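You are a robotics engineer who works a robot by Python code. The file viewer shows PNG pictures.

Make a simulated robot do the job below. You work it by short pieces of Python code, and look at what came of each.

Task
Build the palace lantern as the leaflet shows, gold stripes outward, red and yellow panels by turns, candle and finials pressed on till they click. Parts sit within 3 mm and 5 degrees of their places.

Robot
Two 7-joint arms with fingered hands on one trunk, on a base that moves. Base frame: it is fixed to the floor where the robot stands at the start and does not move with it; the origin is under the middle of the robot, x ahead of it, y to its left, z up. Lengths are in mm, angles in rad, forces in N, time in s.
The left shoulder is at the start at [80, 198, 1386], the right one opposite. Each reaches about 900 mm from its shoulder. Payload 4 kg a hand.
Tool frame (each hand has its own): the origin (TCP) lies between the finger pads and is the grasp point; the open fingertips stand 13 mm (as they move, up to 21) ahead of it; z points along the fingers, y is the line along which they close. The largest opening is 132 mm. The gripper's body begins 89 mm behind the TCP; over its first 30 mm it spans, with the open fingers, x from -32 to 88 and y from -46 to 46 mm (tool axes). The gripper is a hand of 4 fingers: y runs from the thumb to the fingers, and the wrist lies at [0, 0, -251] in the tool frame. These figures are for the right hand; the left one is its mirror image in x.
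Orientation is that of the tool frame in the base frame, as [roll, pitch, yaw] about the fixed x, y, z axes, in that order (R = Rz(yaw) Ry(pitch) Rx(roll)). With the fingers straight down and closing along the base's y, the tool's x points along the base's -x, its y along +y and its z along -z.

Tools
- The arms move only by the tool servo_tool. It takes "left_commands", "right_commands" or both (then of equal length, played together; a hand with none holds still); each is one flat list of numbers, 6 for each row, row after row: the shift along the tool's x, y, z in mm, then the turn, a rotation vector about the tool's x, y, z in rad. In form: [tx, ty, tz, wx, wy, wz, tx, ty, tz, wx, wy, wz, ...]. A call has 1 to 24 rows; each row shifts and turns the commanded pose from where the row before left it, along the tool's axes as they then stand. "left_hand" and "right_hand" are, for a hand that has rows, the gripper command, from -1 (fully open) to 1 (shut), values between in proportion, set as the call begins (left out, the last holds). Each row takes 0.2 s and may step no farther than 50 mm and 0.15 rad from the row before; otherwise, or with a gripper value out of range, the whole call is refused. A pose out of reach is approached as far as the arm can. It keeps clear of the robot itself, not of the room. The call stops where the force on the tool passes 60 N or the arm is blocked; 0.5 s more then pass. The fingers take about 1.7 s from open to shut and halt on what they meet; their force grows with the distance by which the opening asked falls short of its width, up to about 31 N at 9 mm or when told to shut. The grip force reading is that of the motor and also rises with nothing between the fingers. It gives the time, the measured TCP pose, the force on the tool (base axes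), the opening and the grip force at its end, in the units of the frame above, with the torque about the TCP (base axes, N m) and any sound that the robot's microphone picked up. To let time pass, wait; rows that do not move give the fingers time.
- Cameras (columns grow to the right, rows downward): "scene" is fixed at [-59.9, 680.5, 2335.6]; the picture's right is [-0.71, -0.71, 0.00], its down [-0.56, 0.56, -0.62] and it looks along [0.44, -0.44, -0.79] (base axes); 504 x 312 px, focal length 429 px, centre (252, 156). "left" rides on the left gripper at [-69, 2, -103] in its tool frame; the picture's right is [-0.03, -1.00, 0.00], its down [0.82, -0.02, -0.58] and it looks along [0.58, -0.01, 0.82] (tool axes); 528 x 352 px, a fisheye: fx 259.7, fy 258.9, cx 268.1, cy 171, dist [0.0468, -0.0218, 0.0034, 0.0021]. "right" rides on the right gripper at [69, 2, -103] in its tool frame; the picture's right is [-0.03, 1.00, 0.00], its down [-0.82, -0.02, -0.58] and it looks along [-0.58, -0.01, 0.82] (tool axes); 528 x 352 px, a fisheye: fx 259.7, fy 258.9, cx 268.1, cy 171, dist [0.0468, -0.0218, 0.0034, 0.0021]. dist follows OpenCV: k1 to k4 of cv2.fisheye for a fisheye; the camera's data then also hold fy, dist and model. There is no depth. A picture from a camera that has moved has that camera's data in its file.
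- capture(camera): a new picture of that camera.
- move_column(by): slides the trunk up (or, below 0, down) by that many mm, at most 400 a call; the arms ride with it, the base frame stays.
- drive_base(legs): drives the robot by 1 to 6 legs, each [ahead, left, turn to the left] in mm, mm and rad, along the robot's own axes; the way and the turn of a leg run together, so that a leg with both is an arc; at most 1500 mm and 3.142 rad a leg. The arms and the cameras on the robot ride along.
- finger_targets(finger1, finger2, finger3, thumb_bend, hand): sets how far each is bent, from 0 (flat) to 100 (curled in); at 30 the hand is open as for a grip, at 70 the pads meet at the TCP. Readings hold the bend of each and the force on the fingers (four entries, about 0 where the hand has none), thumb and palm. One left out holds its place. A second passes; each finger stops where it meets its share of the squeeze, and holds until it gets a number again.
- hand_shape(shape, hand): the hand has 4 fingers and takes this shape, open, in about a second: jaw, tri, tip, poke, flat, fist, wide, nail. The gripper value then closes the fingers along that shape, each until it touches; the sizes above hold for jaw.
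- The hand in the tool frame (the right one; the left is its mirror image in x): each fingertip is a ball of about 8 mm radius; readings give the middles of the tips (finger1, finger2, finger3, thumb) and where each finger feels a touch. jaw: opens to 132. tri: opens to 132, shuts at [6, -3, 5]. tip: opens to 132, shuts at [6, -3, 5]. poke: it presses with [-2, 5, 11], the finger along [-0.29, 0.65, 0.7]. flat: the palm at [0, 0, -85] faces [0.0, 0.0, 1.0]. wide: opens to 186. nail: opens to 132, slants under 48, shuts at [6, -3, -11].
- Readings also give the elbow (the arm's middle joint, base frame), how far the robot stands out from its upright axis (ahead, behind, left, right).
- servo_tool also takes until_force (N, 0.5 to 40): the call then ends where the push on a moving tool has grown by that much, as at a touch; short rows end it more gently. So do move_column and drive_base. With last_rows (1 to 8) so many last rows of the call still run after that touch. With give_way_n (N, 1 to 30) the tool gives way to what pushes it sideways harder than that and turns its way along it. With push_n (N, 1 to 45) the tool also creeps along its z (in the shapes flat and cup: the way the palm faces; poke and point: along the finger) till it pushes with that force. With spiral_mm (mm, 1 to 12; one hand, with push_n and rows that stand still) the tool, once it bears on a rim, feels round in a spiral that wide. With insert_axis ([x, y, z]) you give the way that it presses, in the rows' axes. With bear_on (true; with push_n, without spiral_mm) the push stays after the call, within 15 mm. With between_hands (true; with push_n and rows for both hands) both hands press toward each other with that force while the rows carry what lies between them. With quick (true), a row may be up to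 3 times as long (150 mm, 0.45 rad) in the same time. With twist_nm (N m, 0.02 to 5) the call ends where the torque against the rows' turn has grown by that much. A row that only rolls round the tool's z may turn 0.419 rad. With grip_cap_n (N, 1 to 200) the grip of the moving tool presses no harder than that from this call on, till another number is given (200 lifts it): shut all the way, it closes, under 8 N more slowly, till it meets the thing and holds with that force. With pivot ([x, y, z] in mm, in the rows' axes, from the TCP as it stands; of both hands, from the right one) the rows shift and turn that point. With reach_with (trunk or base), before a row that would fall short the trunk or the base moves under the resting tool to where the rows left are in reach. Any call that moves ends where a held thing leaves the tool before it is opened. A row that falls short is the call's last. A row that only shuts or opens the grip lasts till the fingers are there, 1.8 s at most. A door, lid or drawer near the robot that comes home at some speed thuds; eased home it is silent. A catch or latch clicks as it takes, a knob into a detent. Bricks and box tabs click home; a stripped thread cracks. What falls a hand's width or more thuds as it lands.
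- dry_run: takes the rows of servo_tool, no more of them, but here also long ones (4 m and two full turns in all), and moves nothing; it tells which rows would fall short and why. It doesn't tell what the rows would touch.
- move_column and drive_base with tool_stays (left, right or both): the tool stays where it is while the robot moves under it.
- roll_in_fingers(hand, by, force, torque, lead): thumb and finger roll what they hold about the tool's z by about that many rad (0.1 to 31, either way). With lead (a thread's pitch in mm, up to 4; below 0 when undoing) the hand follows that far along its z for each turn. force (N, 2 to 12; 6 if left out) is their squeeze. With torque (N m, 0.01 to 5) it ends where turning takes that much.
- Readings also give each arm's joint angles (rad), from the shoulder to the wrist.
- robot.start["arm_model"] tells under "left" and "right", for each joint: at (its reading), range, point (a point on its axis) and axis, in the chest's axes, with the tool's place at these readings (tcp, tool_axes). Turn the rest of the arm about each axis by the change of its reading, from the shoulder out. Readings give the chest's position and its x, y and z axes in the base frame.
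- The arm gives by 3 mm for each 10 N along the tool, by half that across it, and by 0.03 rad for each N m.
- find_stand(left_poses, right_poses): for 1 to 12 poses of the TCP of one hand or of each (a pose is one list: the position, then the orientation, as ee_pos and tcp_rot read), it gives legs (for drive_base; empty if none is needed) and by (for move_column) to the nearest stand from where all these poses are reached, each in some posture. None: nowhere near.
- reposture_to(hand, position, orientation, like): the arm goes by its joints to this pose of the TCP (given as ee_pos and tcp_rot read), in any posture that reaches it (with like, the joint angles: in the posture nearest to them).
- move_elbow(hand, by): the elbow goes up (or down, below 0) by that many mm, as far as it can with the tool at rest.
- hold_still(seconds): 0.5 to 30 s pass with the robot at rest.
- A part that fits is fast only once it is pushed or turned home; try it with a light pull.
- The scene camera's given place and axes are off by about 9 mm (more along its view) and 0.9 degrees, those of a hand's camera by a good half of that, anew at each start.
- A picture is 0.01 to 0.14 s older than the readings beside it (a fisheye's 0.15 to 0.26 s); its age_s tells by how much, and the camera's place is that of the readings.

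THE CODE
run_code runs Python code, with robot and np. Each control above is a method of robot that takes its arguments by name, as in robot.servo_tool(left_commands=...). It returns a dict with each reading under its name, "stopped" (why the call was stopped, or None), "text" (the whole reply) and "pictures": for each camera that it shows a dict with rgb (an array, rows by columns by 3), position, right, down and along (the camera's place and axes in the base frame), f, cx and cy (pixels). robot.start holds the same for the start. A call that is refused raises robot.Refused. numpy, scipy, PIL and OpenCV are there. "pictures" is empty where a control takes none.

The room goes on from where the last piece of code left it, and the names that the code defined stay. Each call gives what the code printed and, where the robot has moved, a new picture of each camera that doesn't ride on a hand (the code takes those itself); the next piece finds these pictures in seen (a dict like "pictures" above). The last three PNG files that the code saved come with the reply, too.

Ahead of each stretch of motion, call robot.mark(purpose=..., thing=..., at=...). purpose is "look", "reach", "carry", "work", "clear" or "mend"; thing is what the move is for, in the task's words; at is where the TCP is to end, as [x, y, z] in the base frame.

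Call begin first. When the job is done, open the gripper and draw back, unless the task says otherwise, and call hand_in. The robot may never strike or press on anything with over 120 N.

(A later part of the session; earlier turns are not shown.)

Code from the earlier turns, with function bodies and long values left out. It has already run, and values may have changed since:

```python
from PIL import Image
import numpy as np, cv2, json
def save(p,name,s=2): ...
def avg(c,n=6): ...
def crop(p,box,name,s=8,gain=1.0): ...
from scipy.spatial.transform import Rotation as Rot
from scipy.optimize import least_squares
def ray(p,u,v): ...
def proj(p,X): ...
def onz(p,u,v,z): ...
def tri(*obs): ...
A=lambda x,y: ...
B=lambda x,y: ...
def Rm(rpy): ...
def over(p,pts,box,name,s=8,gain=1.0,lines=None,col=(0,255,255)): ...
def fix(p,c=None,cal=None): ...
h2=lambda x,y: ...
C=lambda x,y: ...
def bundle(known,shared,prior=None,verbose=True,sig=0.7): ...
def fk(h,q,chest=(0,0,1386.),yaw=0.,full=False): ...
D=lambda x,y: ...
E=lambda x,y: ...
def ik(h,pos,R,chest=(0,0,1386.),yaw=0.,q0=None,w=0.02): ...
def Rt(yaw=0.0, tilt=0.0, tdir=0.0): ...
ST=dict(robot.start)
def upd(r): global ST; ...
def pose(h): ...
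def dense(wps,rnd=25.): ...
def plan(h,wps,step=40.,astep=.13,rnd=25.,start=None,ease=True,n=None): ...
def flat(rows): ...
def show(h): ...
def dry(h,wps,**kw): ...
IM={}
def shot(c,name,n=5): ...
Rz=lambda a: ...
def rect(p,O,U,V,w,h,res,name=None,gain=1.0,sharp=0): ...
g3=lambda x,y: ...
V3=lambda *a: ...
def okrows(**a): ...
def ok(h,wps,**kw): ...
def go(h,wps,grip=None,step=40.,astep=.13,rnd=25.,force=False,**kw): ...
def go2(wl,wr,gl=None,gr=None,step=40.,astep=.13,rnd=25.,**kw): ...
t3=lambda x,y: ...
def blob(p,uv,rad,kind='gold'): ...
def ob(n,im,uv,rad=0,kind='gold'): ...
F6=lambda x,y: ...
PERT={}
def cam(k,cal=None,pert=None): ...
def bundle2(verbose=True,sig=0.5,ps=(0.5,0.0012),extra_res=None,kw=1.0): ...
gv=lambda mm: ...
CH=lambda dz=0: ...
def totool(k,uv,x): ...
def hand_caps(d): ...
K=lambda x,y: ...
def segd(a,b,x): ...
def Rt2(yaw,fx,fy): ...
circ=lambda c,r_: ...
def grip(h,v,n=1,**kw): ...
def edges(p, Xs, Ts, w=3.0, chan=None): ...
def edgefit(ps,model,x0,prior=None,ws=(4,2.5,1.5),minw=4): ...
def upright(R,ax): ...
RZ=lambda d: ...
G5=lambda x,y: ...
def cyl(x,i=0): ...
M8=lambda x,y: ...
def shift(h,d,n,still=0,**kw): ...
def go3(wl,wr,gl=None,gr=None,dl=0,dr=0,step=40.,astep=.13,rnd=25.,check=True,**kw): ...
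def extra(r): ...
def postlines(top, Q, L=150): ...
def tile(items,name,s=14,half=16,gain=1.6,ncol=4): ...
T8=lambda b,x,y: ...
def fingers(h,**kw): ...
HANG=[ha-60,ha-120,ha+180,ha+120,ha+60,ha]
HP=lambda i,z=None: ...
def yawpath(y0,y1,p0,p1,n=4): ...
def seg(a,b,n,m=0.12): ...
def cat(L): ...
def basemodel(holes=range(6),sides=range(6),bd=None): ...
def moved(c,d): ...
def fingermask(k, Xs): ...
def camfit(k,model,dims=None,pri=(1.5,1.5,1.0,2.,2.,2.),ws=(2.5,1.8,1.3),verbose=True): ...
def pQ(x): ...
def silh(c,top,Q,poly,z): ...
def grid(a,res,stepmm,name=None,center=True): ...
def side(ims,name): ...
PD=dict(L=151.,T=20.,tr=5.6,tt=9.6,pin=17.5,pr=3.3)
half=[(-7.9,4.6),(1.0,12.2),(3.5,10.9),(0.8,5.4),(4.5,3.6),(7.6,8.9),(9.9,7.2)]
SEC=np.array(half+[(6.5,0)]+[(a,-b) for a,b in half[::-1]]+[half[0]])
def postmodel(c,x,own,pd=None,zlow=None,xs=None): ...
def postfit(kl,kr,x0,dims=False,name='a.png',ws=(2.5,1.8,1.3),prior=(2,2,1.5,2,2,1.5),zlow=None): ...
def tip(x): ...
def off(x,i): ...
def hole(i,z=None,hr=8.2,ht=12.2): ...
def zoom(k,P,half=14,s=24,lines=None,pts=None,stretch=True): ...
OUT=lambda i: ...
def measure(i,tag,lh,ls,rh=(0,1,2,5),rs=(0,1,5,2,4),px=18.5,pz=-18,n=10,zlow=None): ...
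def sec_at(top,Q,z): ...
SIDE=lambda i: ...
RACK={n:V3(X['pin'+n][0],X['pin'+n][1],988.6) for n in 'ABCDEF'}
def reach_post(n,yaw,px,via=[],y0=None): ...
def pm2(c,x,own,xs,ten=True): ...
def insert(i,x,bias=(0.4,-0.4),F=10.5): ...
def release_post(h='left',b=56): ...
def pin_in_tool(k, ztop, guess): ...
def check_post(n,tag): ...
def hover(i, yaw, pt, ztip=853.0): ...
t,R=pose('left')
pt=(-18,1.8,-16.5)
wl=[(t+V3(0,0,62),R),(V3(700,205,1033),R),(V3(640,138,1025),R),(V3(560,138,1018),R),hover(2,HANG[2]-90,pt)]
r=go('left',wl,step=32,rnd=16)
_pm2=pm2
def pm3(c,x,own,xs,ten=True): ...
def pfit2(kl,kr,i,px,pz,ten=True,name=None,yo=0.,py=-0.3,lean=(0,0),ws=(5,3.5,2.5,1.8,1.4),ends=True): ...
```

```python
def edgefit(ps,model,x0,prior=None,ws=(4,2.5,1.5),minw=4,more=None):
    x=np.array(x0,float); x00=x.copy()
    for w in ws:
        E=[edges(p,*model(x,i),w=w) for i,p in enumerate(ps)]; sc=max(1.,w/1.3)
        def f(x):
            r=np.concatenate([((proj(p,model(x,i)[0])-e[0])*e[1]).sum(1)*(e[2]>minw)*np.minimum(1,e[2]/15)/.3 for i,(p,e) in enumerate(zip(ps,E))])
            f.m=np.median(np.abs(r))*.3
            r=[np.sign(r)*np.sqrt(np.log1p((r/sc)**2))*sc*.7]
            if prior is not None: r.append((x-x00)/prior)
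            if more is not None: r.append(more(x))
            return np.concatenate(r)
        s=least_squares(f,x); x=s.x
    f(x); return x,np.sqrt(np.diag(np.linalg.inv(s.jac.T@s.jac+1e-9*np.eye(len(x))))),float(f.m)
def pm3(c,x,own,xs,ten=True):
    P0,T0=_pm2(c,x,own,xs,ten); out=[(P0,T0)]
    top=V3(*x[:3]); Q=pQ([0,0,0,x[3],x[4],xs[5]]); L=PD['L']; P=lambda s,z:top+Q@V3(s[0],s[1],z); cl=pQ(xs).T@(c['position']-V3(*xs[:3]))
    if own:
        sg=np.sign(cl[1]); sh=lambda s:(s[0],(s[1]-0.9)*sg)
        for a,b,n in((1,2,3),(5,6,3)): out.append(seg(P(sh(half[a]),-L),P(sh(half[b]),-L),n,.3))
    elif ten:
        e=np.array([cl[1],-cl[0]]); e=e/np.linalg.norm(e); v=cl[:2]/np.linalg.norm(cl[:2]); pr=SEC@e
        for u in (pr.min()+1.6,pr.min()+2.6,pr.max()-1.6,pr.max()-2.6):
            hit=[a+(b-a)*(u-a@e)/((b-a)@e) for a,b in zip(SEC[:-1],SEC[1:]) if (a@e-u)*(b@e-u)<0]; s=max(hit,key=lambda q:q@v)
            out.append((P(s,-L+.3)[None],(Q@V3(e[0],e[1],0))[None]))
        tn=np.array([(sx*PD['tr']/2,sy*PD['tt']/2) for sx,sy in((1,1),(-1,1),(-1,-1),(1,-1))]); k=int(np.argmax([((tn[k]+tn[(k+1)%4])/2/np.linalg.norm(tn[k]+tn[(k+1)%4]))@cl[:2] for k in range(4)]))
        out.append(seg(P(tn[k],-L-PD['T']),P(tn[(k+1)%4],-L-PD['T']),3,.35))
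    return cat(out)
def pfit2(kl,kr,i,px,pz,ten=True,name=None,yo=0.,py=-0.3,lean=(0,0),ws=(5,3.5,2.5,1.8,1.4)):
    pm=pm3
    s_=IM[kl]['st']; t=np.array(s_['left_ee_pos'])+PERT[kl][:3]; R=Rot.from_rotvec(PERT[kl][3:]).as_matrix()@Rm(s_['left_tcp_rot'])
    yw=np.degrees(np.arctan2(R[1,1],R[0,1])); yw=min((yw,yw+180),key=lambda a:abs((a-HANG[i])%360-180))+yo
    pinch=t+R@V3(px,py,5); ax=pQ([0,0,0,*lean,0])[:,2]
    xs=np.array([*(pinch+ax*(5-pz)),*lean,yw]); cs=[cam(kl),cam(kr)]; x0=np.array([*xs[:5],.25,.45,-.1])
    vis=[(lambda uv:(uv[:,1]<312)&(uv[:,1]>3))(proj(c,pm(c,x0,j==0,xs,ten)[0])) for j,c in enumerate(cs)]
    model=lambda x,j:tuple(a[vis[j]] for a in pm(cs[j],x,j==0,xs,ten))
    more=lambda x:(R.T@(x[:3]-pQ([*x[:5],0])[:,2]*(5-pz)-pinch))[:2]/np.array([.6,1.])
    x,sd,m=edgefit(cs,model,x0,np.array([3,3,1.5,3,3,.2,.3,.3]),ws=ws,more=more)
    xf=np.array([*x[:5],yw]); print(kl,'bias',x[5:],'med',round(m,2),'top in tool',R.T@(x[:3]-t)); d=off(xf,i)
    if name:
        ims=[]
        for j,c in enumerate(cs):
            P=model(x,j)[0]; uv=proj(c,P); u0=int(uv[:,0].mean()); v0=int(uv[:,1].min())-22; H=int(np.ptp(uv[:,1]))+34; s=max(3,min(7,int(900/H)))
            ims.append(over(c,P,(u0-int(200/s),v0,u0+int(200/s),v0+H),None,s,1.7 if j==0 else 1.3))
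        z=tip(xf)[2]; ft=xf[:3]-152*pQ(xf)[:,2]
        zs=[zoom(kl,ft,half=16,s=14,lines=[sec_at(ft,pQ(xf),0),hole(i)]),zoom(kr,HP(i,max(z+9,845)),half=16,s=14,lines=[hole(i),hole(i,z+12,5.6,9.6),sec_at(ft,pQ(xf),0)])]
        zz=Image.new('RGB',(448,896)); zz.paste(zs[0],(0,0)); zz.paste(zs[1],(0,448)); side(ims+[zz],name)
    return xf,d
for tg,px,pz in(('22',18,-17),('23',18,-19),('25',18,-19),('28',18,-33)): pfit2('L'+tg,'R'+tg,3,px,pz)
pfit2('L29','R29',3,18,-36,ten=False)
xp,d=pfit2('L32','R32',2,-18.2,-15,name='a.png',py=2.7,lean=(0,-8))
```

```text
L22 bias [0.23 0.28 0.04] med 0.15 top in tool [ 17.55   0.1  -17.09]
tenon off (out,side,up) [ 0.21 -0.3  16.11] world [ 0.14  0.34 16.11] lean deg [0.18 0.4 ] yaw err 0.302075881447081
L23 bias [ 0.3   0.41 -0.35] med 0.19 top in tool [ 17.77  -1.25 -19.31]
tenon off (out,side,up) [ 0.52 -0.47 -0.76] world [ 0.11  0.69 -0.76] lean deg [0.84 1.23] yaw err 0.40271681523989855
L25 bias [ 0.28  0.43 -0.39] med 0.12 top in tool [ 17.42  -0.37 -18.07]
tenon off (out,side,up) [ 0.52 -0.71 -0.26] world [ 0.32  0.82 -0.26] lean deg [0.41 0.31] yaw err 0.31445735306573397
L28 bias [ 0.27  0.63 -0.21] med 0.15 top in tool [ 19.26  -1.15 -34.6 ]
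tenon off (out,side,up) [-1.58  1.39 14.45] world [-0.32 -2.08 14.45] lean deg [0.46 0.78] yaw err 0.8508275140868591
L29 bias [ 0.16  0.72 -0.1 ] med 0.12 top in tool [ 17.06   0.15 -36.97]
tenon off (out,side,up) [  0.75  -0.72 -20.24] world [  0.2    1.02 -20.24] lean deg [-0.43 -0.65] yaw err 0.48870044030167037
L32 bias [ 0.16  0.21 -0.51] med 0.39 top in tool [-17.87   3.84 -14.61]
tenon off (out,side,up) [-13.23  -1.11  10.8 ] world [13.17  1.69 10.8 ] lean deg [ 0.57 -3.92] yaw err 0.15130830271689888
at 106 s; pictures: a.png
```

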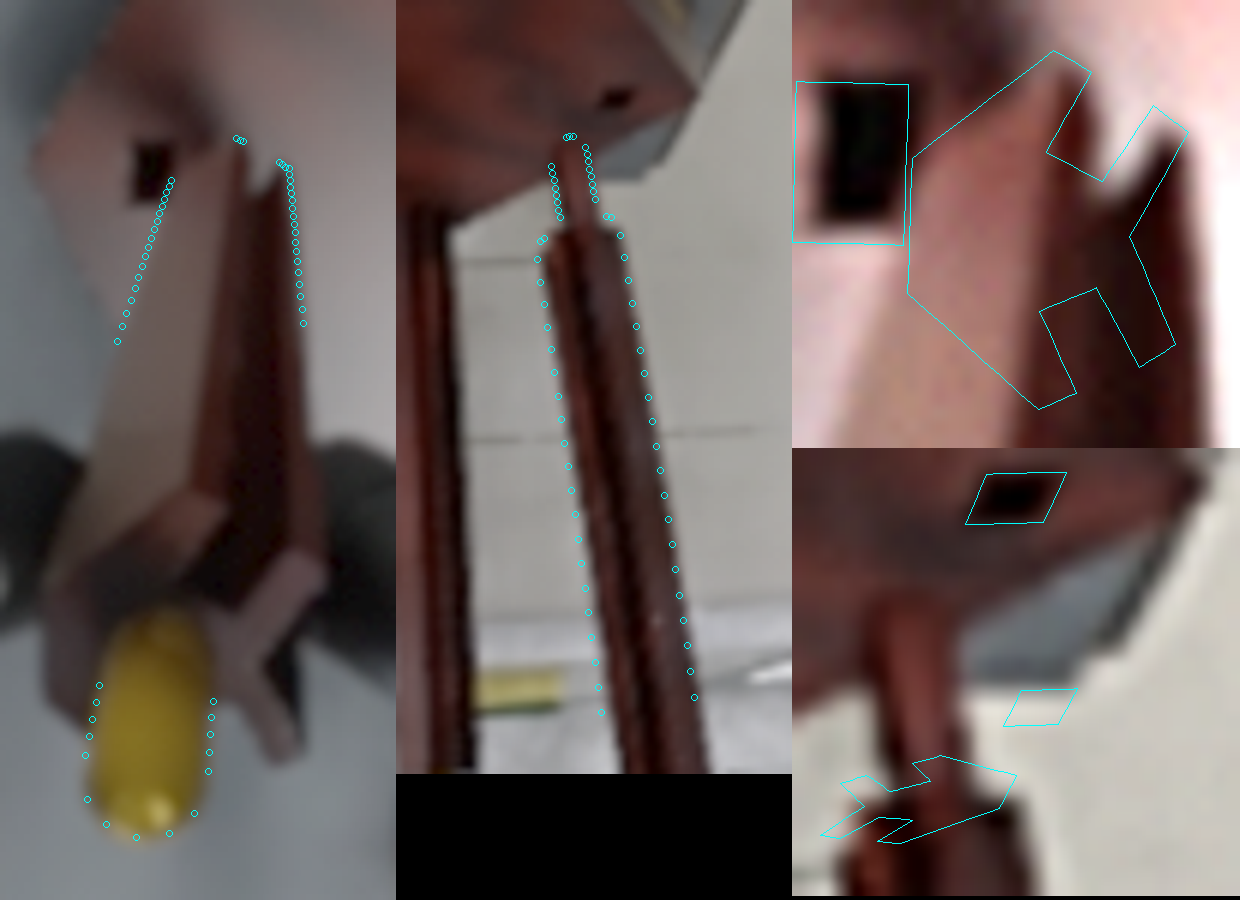

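```python
def align(i,x,dz=0.,bias=(0.4,-0.4),n=2):
    t,R=pose('left'); d=tip(x)-(HP(i)+bias[0]*OUT(i)+bias[1]*SIDE(i)); W=Rot.from_rotvec(-V3(x[3],x[4],0)/100).as_matrix(); tp=tip(x)
    return go('left',[(tp+V3(-d[0],-d[1],dz)+W@(t-tp),W@R)],step=8,astep=.04)
camfit('L32',lambda d:basemodel(holes=(2,5),sides=(1,2,5,4)),ws=(3,2,1.5,1.3))
xp,d=pfit2('L32','R32',2,-18.2,-18,py=2.7,lean=(0,-7))
r=align(2,xp,dz=-3)
shot('left','L33',10); shot('right','R33',10)
camfit('L33',lambda d:basemodel(holes=(5,),sides=(2,5,4)),ws=(3,2,1.5,1.3)); camfit('R33',lambda d:basemodel(holes=(0,1,5),sides=(0,1,5,4)))
xp,d=pfit2('L33','R33',2,-18.2,-18,name='a.png',py=2.7)
over(cam('L33'),basemodel()[0],(230,0,480,180),'b.png',5,1.5)
```

```text
L32 [ 0.59 -0.01  0.78 -1.48 -0.86  9.31] n 41 med 0.19
L32 bias [ 0.43  0.51 -0.44] med 0.17 top in tool [-18.46   3.52 -15.84]
tenon off (out,side,up) [-12.34  -0.8   13.25] world [12.3   1.34 13.25] lean deg [ 0.3  -4.13] yaw err 0.36787745797968796
left pos [ 521.3  187.9 1006.9] rot [3.068, 0.0, -1.529] F [-0.4, -0.4, -0.6] T [-0.04, -0.03, -0.01] open 10.1 grip 14.6 q [0.096, -0.942, 1.449, 1.407, 2.044, 2.625, -1.225] chest z 1417.6 t 107.2
 err [ 0.94  0.54 -0.31] [0.18 0.23 0.05]
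L33 [-0.4  -0.33  0.14 -0.88 -0.25  3.87] n 27 med 0.16
R33 [ 0.06  1.45 -0.25  0.6  -2.81  1.45] n 84 med 0.1
L33 bias [ 0.34  0.16 -0.45] med 0.16 top in tool [-18.98   2.21 -15.93]
tenon off (out,side,up) [-0.26 -2.37  9.42] world [0.15 2.38 9.42] lean deg [0.41 0.26] yaw err 0.10943004401582357
at 107 s; pictures: scene, a.png, b.png
```

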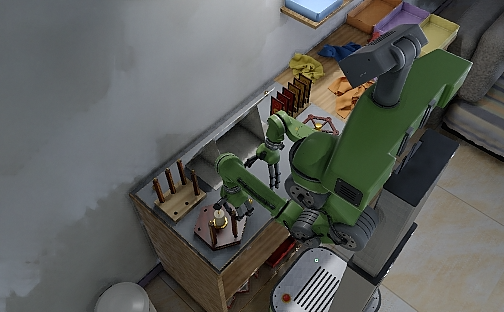

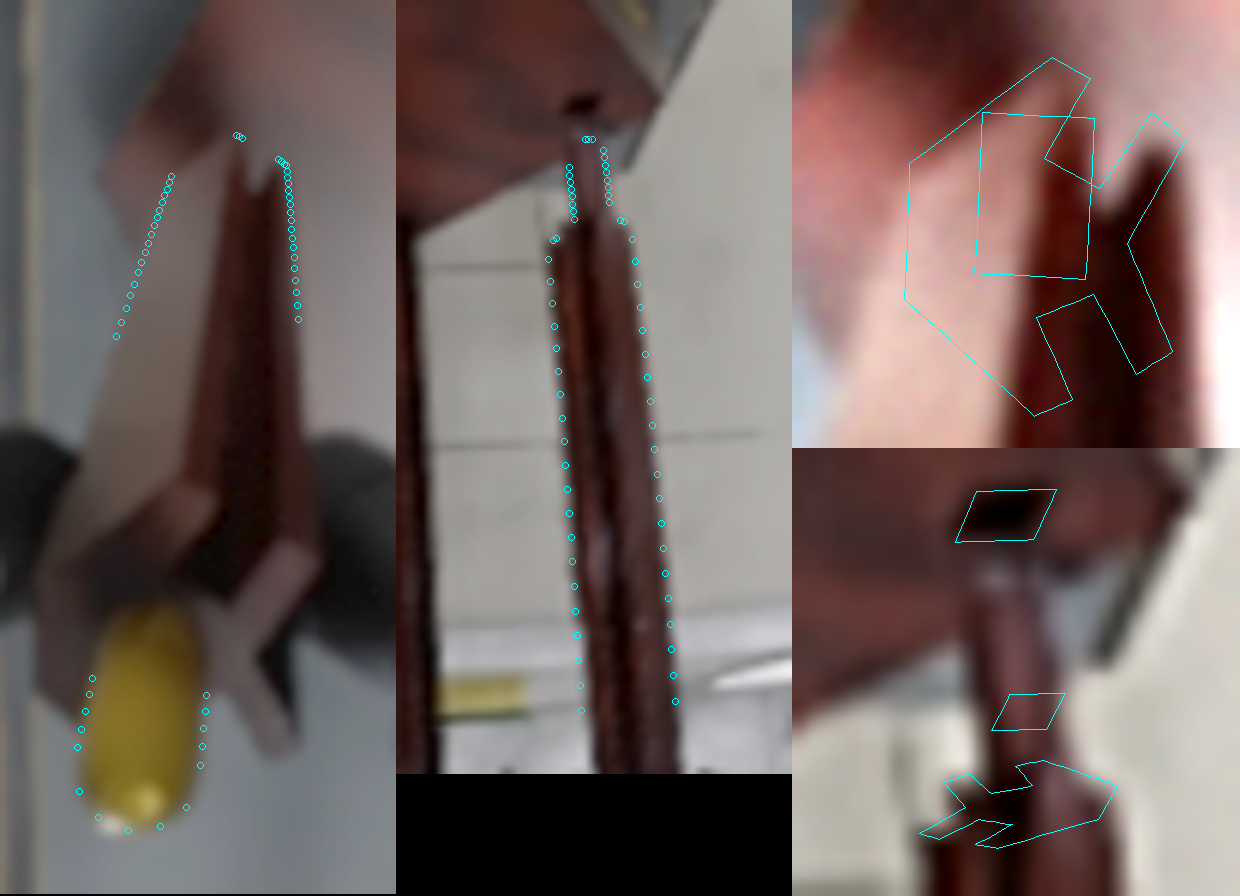

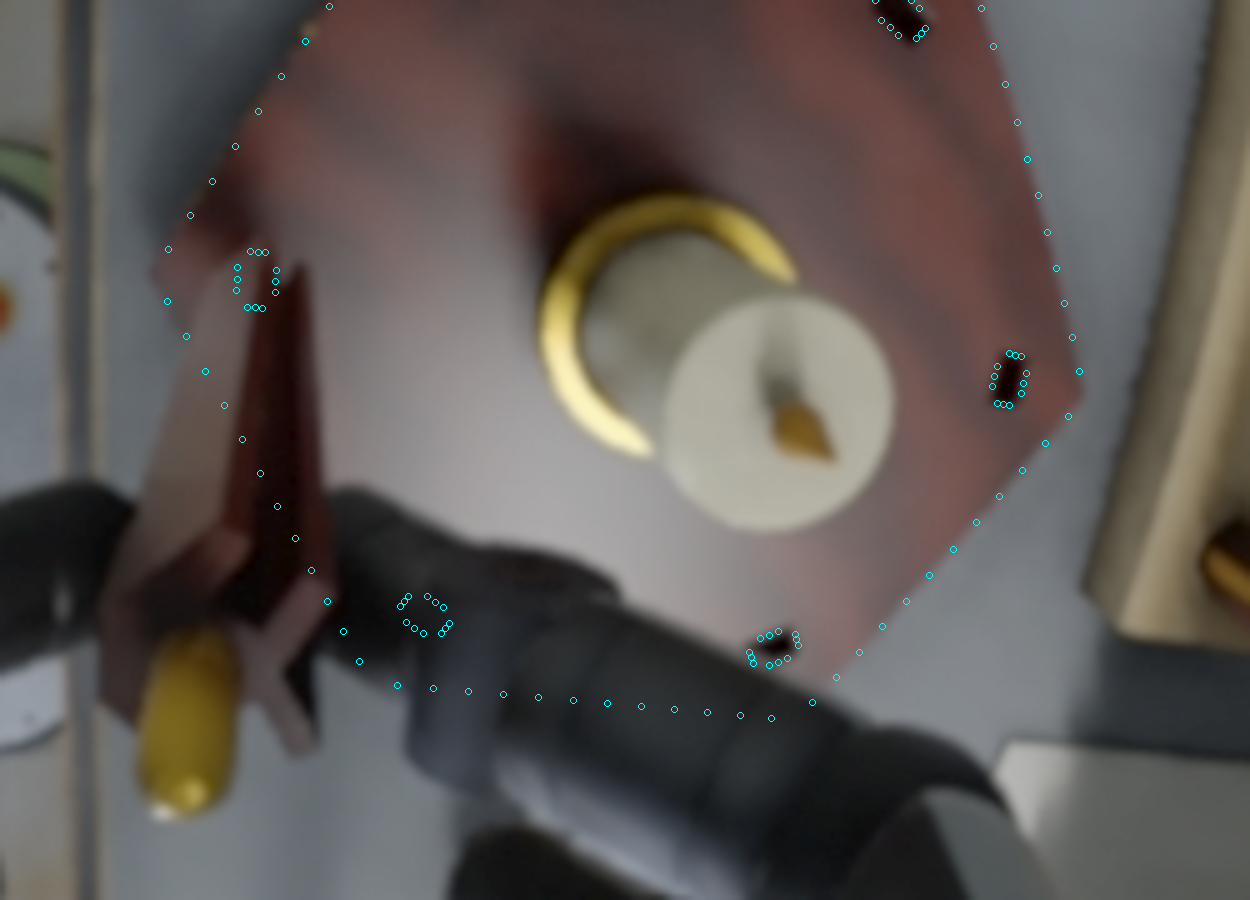

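```python
robot.mark(purpose='work',thing='post',at=[521,186,975])
r=insert(2,xp,bias=(0.3,-0.9),F=11)
shot('left','L34',8); shot('right','R34',8)
camfit('L34',lambda d:basemodel(holes=(5,),sides=(2,5,4))); camfit('R34',lambda d:basemodel(holes=(0,1,5),sides=(0,1,5,4)))
xq,d=pfit2('L34','R34',2,-18.2,-18,ten=False,name='a.png',py=2.7)
```

```text
left pos [518.2 187.5 970.1] rot [3.075, -0.005, -1.527] F [-4.4, 0.0, 2.9] T [0.06, -0.01, 0.08] open 11.9 grip 5.7 q [0.096, -0.864, 1.262, 1.463, 2.15, 2.501, -1.121] chest z 1417.4 t 111.1
tenon depth about 27.384808895105834 [[-18.3, 3.2, 1.6], None, None, [-18.0, -14.0, 7.0]] [7.8, 0.0, 0.0, 0.1, 4.5, 0.0]
L34 [ 0.32  0.07  0.48 -0.85 -0.74  2.62] n 27 med 0.09
R34 [ 0.52  1.5  -1.27  0.04 -3.02  2.59] n 84 med 0.1
L34 bias [ 0.21  0.4  -0.1 ] med 0.32 top in tool [-17.78   3.14 -18.51]
tenon off (out,side,up) [ -1.03  -7.79 -24.31] world [  0.69   7.83 -24.31] lean deg [ 2.6  -0.99] yaw err 0.13373423894583425
at 111 s; pictures: scene, a.png
```

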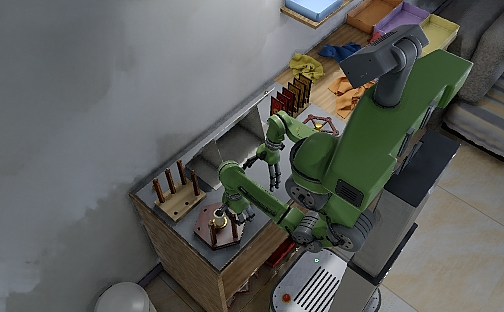

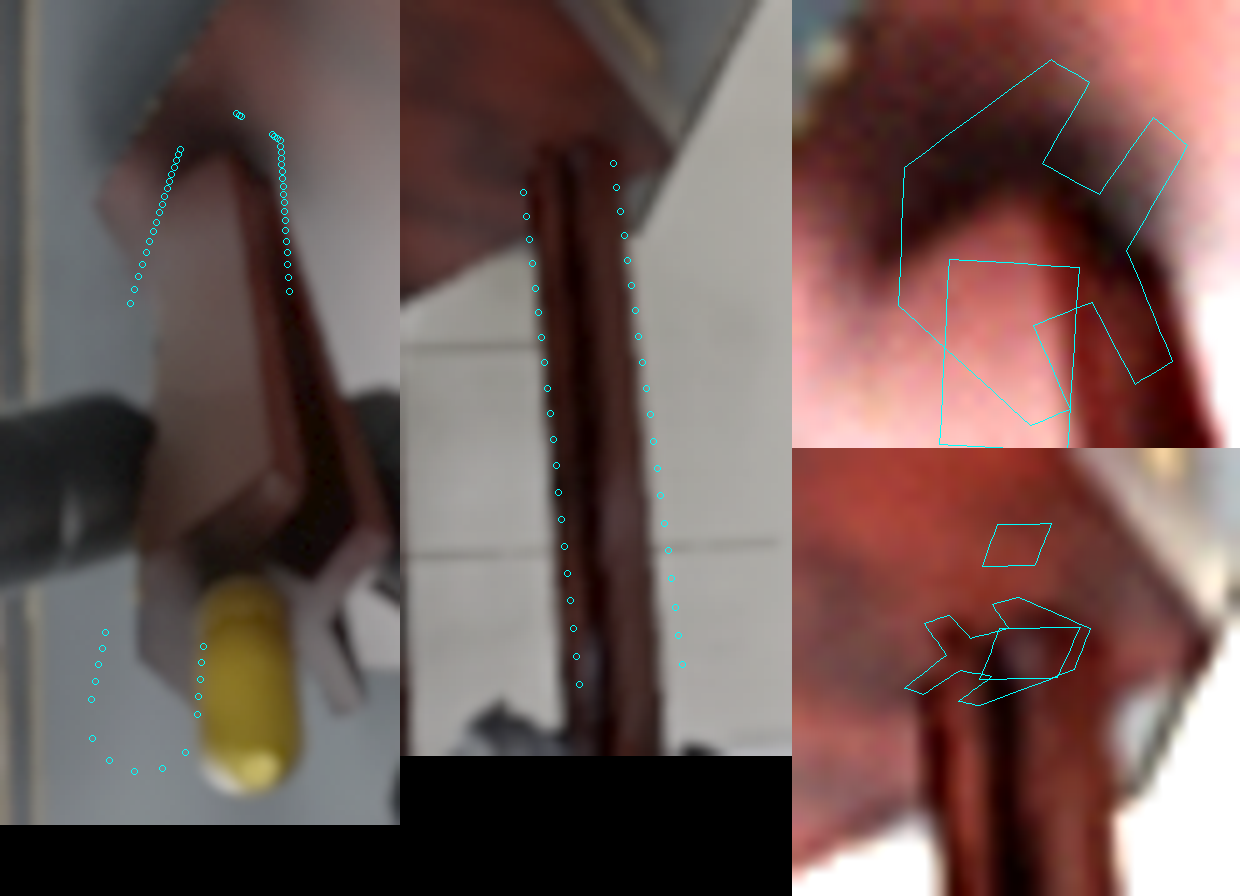

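```python
print(ST['left_fingertips'])
xq,d=pfit2('L34','R34',2,-18.2,-22,ten=False,name='a.png',py=-5.4,lean=(0,2))
print('top-socket',xq[:3]-HP(2)); over(cam('R34'),None,(200,130,400,330),'b.png',5,1.3,[[HP(i),HP(i,992.7),HP(i,1013)] for i in(2,3)]+[sec_at(HP(i,992.7),RZ(HANG[i]+180),0) for i in(2,3)])
```

```text
[[-18.4, 7.7, 3.8], [17.9, 30.7, 4.9], [18.5, -31.0, 5.3], [-17.8, -19.6, 7.1]]
L34 bias [ 0.52  0.54 -0.1 ] med 0.12 top in tool [-17.61  -3.   -20.85]
tenon off (out,side,up) [  0.21   0.47 -22.53] world [ -0.19  -0.48 -22.53] lean deg [-0.2   1.38] yaw err 0.13373423894583425
top-socket [  3.99   0.13 150.42]
at 111 s; pictures: a.png, b.png
```

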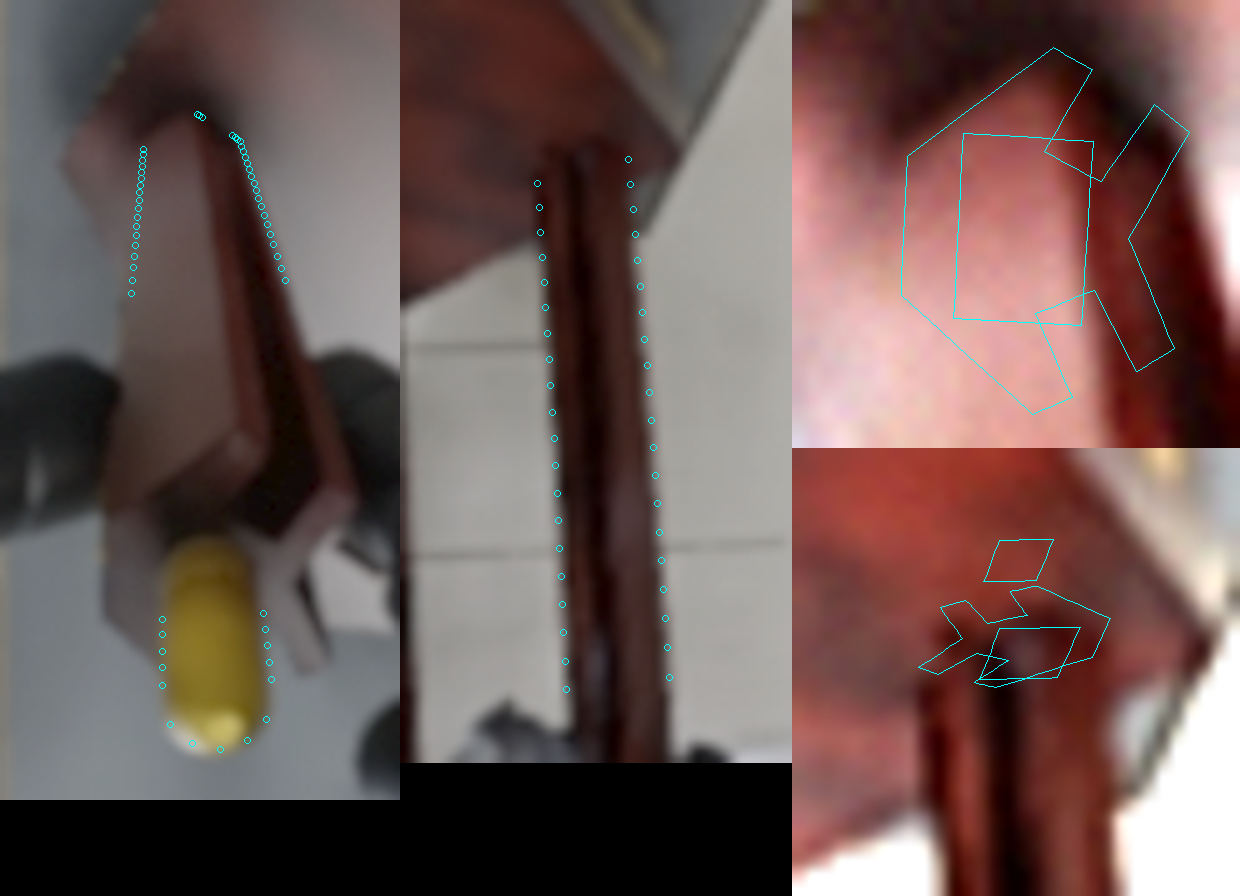

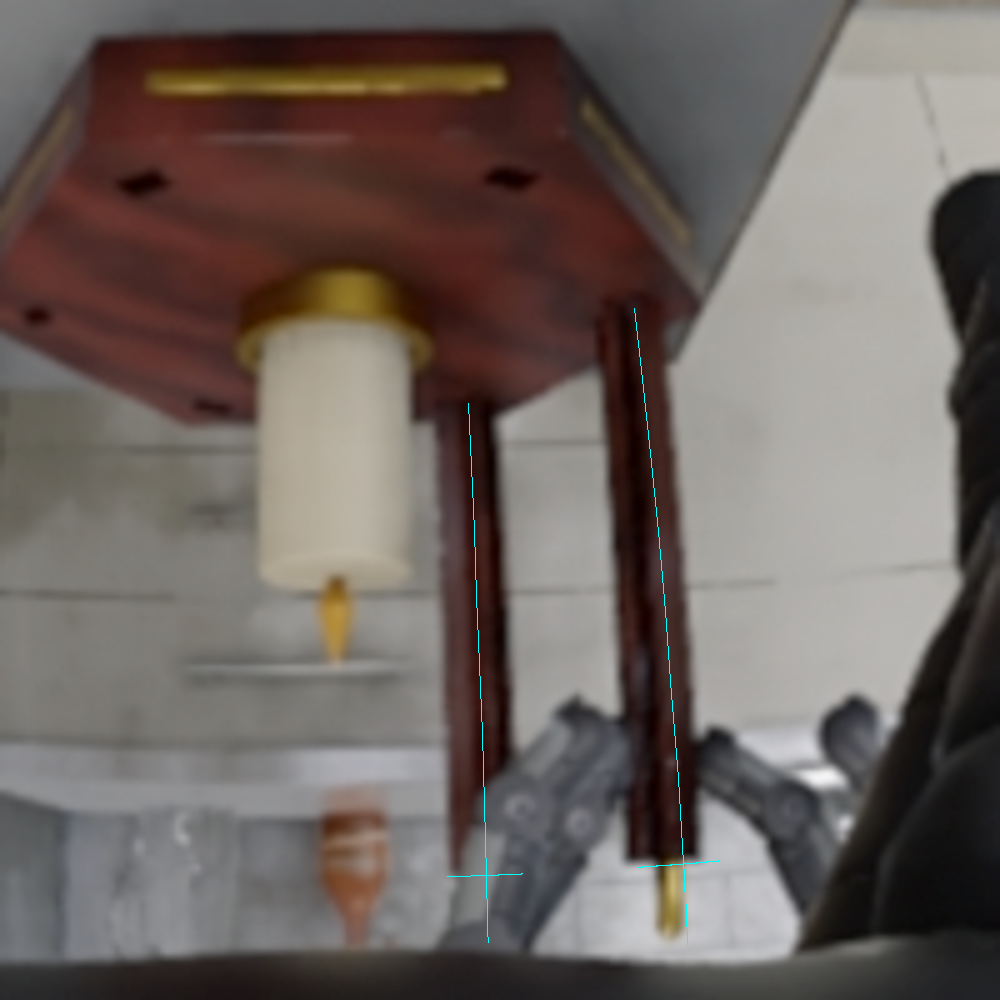

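```python
release_post()
t,R=pose('left')
RACK={n:V3(v[0],v[1],986.5) for n,v in RACK.items()}
r=reach_post('F',92.7,18,via=[(V3(600,195,1050),Rt(92.7))])
def check_post(n,tag):
    k='L'+tag; shot('left',k,6); t,R=pose('left'); print('expected in tool',R.T@(RACK[n]-t))
    over(cam(k),[RACK[n]+V3(0,0,17)],(170,30,390,300),'a.png',4,1.7,[sec_at(RACK[n],RZ(2.7),0)])
check_post('F','35')
shot('right','R35',6); camfit('R35',lambda d:basemodel(holes=(0,1,5),sides=(0,1,5,4)))
def ideal(ii): return [[HP(i),HP(i,992.7),HP(i,1013)] for i in ii]+[sec_at(HP(i,992.7),RZ(HANG[i]+180),0) for i in ii]
over(cam('R35'),None,(200,130,400,330),'b.png',5,1.3,ideal((2,3)))
```

```text
{'left_mean force': [-0.49, -0.18, 0.45], 'right_mean force': [-0.09, 0.31, 0.37]} []
left pos [520.4 186.8 969.7] rot [3.075, -0.006, -1.53] F [-0.2, 0.2, -0.5] T [0.02, -0.01, 0.01] open 48.2 grip 0.2 q [0.098, -0.859, 1.258, 1.459, 2.155, 2.498, -1.122] chest z 1418.8 t 112.2
 tips [[-17.5, 30.1, 3.9], [17.9, 30.7, 4.9], [18.5, -31.0, 5.3], [-18.1, -31.0, 5.0]] None [0.1, 0.0, 0.1, 0.0, 0.0, 0.0] [56.0, 56.0, 56.0, 56.0]
{'left hand out of reach, approached as far as the arm can': "row 3 (row 3: the arm would meet the robot's body; short by 17.0 mm and 0.0 rad)"} []
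left pos [ 523.8  189.9 1030.4] rot [3.075, -0.006, -1.53] F [0.0, 1.0, 0.6] T [-0.02, -0.01, 0.02] open 47.7 grip 0.0 q [0.106, -0.941, 1.506, 1.422, 1.861, 2.841, -1.426] chest z 1411.9 t 113.7
 err [-246.2    -8.93   58.4 ] [-0.51  3.8  -0.37]
expected in tool [  18.85 -248.86   27.52]
R35 [-1.11  1.42 -0.42  1.52 -0.32  5.08] n 84 med 0.14
at 114 s; pictures: scene, a.png, b.png
```

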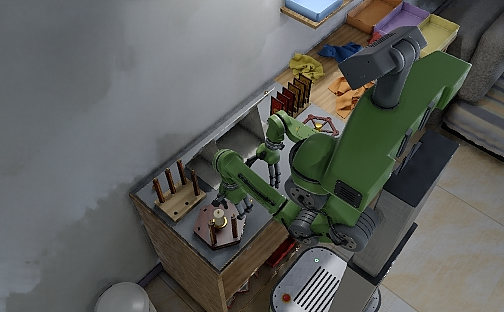

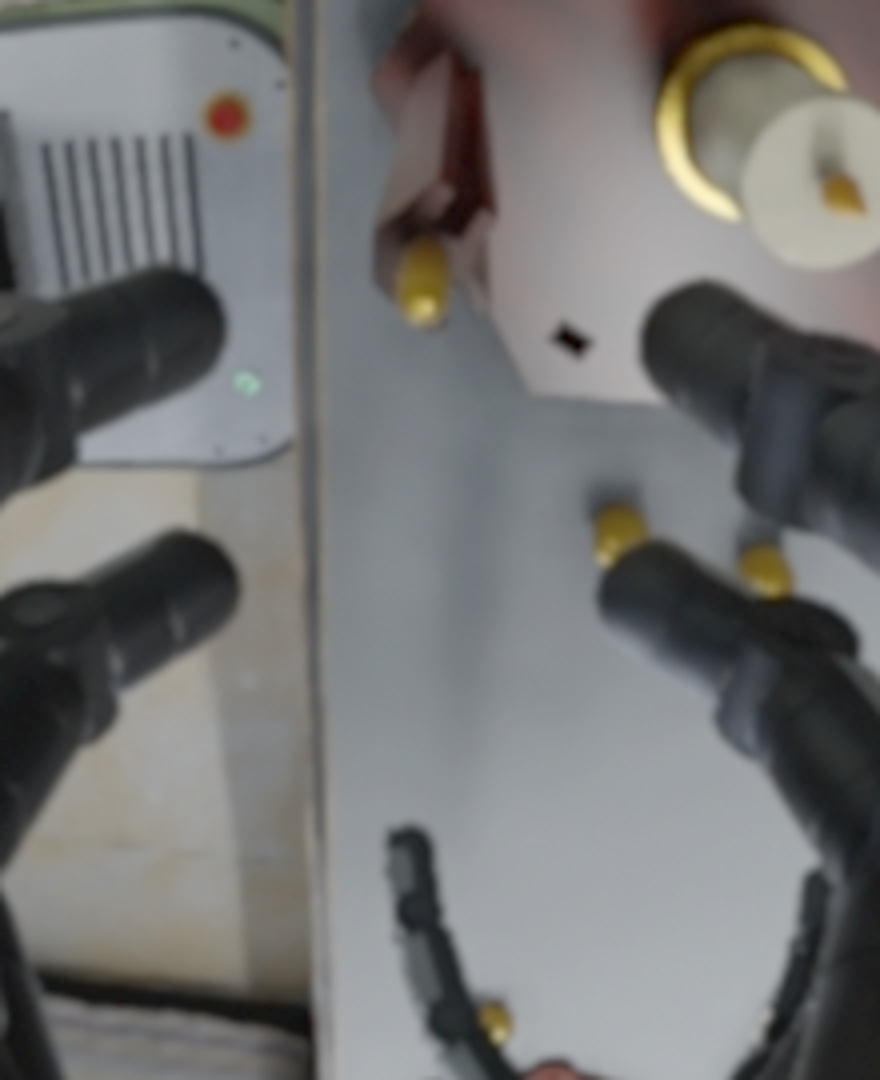

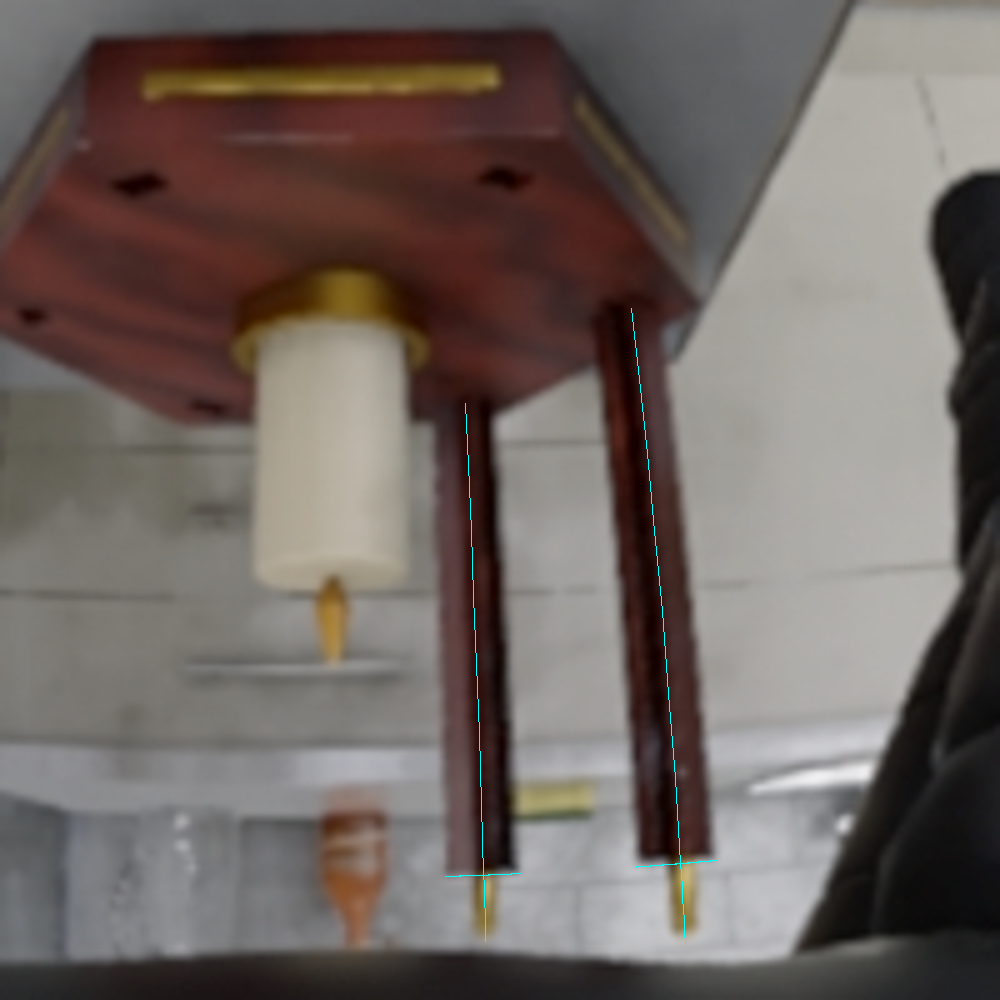

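```python
Rg=Rt(92.7); g=V3(RACK['F'][0],RACK['F'][1],967)-Rg@V3(18,0,5)
robot.mark(purpose='reach',thing='post',at=[float(v) for v in g])
r=go('left',[(V3(550,190,1040),Rg),(V3(620,195,1048),Rg),(V3(g[0],g[1],1048),Rg),(g,Rg)],step=34,rnd=14)
check_post('F','36')
```

```text
left pos [772.9 196.2 971.6] rot [3.142, -0.005, -1.521] F [-0.9, 0.9, 0.2] T [0.01, 0.02, 0.01] open 47.7 grip 0.0 q [0.031, 0.23, 0.801, 0.75, 2.353, 2.227, -0.855] chest z 1414.2 t 116.3
 err [ 2.9  -2.63 -0.4 ] [-0.29 -0.04  0.15]
expected in tool [ 15.3    2.81 -14.82]
at 116 s; pictures: scene, a.png
```

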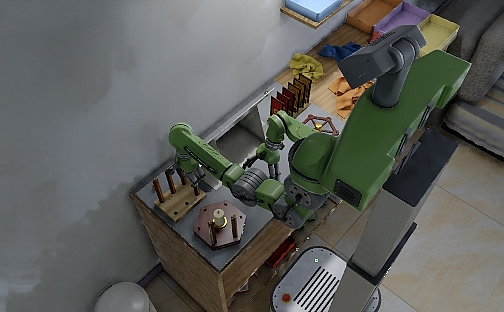

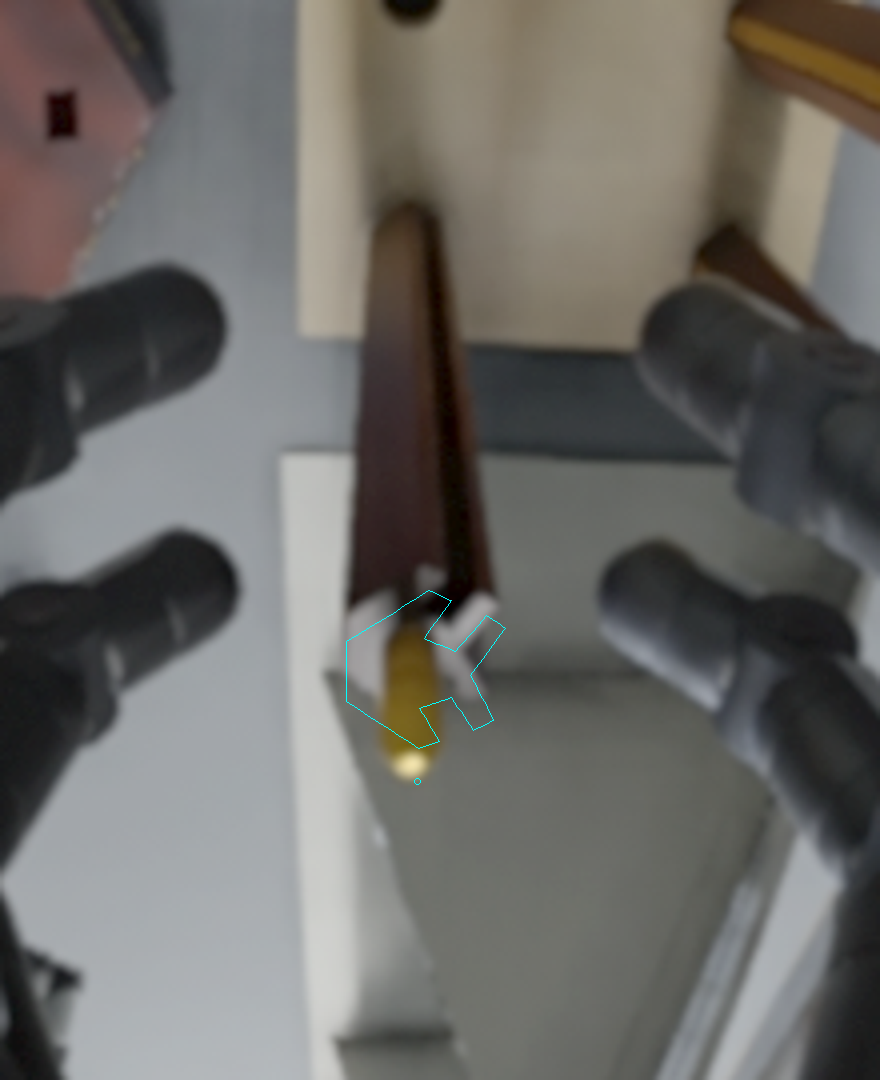

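```python
def intool(k,uv,z):
    s_=IM[k]['st']; h=IM[k]['cam']; return Rm(s_[h+'_tcp_rot']).T@(onz(fix(IM[k]),*uv,z)-np.array(s_[h+'_ee_pos']))
C4=lambda x,y:(170+x/4-.5,30+y/4-.5); C5=lambda x,y:(180+x/5-.5,20+y/5-.5)
print('D ref',intool('L21',C5(490,1072),1005.6),intool('L21',C5(585,878),988.6),intool('L21',C5(515,848),988.6))
print('F    ',intool('L36',C4(411,755),1005.6),intool('L36',C4(480,607),988.6),intool('L36',C4(432,577),988.6))
```

```text
D ref [ 16.74   0.81 -34.05] [ 10.12  -7.74 -17.04] [  6.87  -1.32 -17.02]
F     [  9.32   3.7  -33.96] [  3.64  -3.73 -16.98] [ -0.21   1.66 -17.  ]
at 116 s; pictures: none, as the robot has not moved
```

```python
def nudge(h,d):
    r=upd(robot.servo_tool(**{h+'_commands':[float(v) for v in d]+[0.,0,0]})); extra(r); return r
nudge('left',(-6.3,3.0,0))
r=fingers('left',finger2=75,finger3=75)
shot('left','L37',6); over(cam('L37'),None,(170,30,390,300),'a.png',4,1.7)
```

```text
{'left_mean force': [0.19, 0.11, 0.29], 'right_mean force': [0.25, -0.12, -0.04]} []
left pos [767.6 201.6 972.9] rot [-3.14, -0.005, -1.521] F [-0.9, 0.2, 1.0] T [-0.03, -0.01, -0.02] open 47.7 grip 7.6 q [0.045, 0.208, 0.82, 0.763, 2.347, 2.238, -0.876] chest z 1414.2 t 117.9
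 tips [[-18.0, 30.9, 5.2], [18.1, 13.0, 3.3], [17.9, -13.1, 3.9], [-17.8, -30.4, 4.8]] [None, [17.8, 8.0, 3.6], [18.1, -8.0, 4.5], None] [0.0, 7.7, 7.5, 0.0, 0.0, 0.0] [56.0, 67.0, 67.0, 56.0]
at 118 s; pictures: scene, a.png
```

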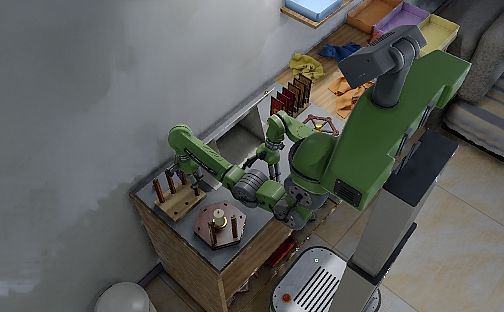

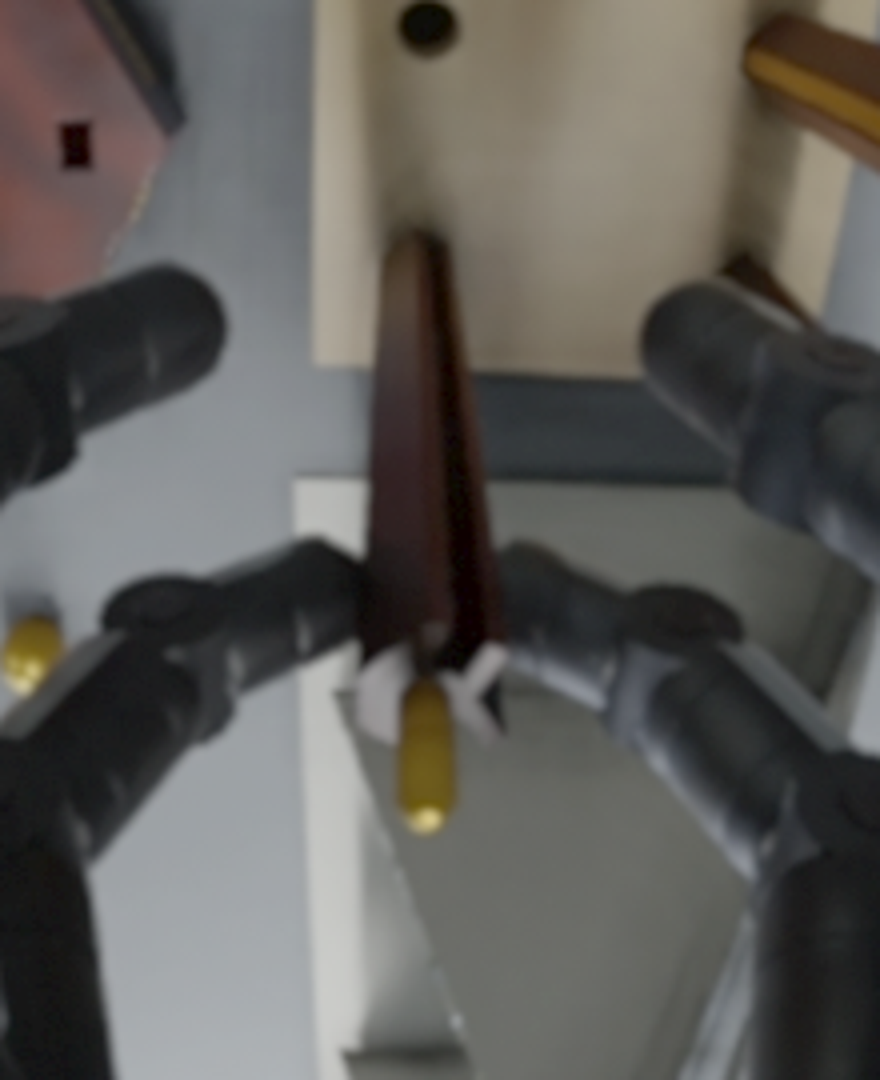

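```python
r=fingers('left',finger2=86,finger3=86)
t,R=pose('left'); pt=(18,0,-16.5)
wl=[(t+V3(0,0,58),R),(V3(700,170,1030),Rt(112)),(V3(620,140,1020),Rt(138)),hover(1,HANG[1]+360-90,pt)]
robot.mark(purpose='carry',thing='post',at=[547,142,975])
r=go('left',wl,step=32,rnd=18)
print(ST['left_finger forces'],r.get('left_touch'))
shot('left','L38',10); shot('right','R38',10)
camfit('L38',lambda d:basemodel(holes=(0,5),sides=(0,1,5)),ws=(3,2,1.5,1.3)); camfit('R38',lambda d:basemodel(holes=(0,5),sides=(0,5,4)))
xp,d=pfit2('L38','R38',1,18,-16.5,name='a.png',py=0)
over(cam('L38'),basemodel()[0],(130,0,528,260),'b.png',3,1.7)
```

```text
{'left_mean force': [-0.19, -0.14, 0.64], 'right_mean force': [0.25, -0.08, 0.18]} []
left pos [767.6 201.7 972.7] rot [-3.14, -0.005, -1.521] F [-0.6, 0.0, 0.2] T [-0.05, -0.05, -0.05] open 47.7 grip 9.6 q [0.045, 0.208, 0.82, 0.763, 2.347, 2.238, -0.874] chest z 1414.2 t 118.8
 tips [[-18.0, 30.9, 5.2], [18.1, 13.0, 3.3], [17.9, -13.1, 3.9], [-17.8, -30.4, 4.8]] [None, [17.5, 7.7, 4.0], [17.2, -7.7, 4.2], None] [0.1, 10.0, 10.1, 0.1, 0.1, 0.0] [56.0, 68.0, 68.0, 56.0]
left pos [ 547.1  142.5 1008.5] rot [3.14, 0.001, -0.483] F [-0.6, 0.3, 0.0] T [0.02, 0.04, 0.01] open 47.6 grip 10.0 q [-0.07, -0.848, 1.347, 1.47, 2.087, 2.588, 0.023] chest z 1417.6 t 121.8
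 err [-0.68  0.52 -1.  ] [-0.05  0.09 -0.18]
[0.0, 9.5, 9.9, 0.0, 0.1, 0.1] [None, [18.4, 7.9, 4.1], [17.7, -7.9, 3.9], None]
L38 [-0.01  0.59  0.26 -0.02 -0.08  0.85] n 25 med 0.13
R38 [-0.48  0.54  0.06  0.98 -0.51  5.96] n 60 med 0.12
L38 bias [ 0.47 -0.33 -0.67] med 0.22 top in tool [ 18.27  -1.39 -14.31]
tenon off (out,side,up) [-2.94 -1.99  9.4 ] world [-0.41  3.53  9.4 ] lean deg [0.44 0.2 ] yaw err -0.1283985632332474
at 122 s; pictures: scene, a.png, b.png
```

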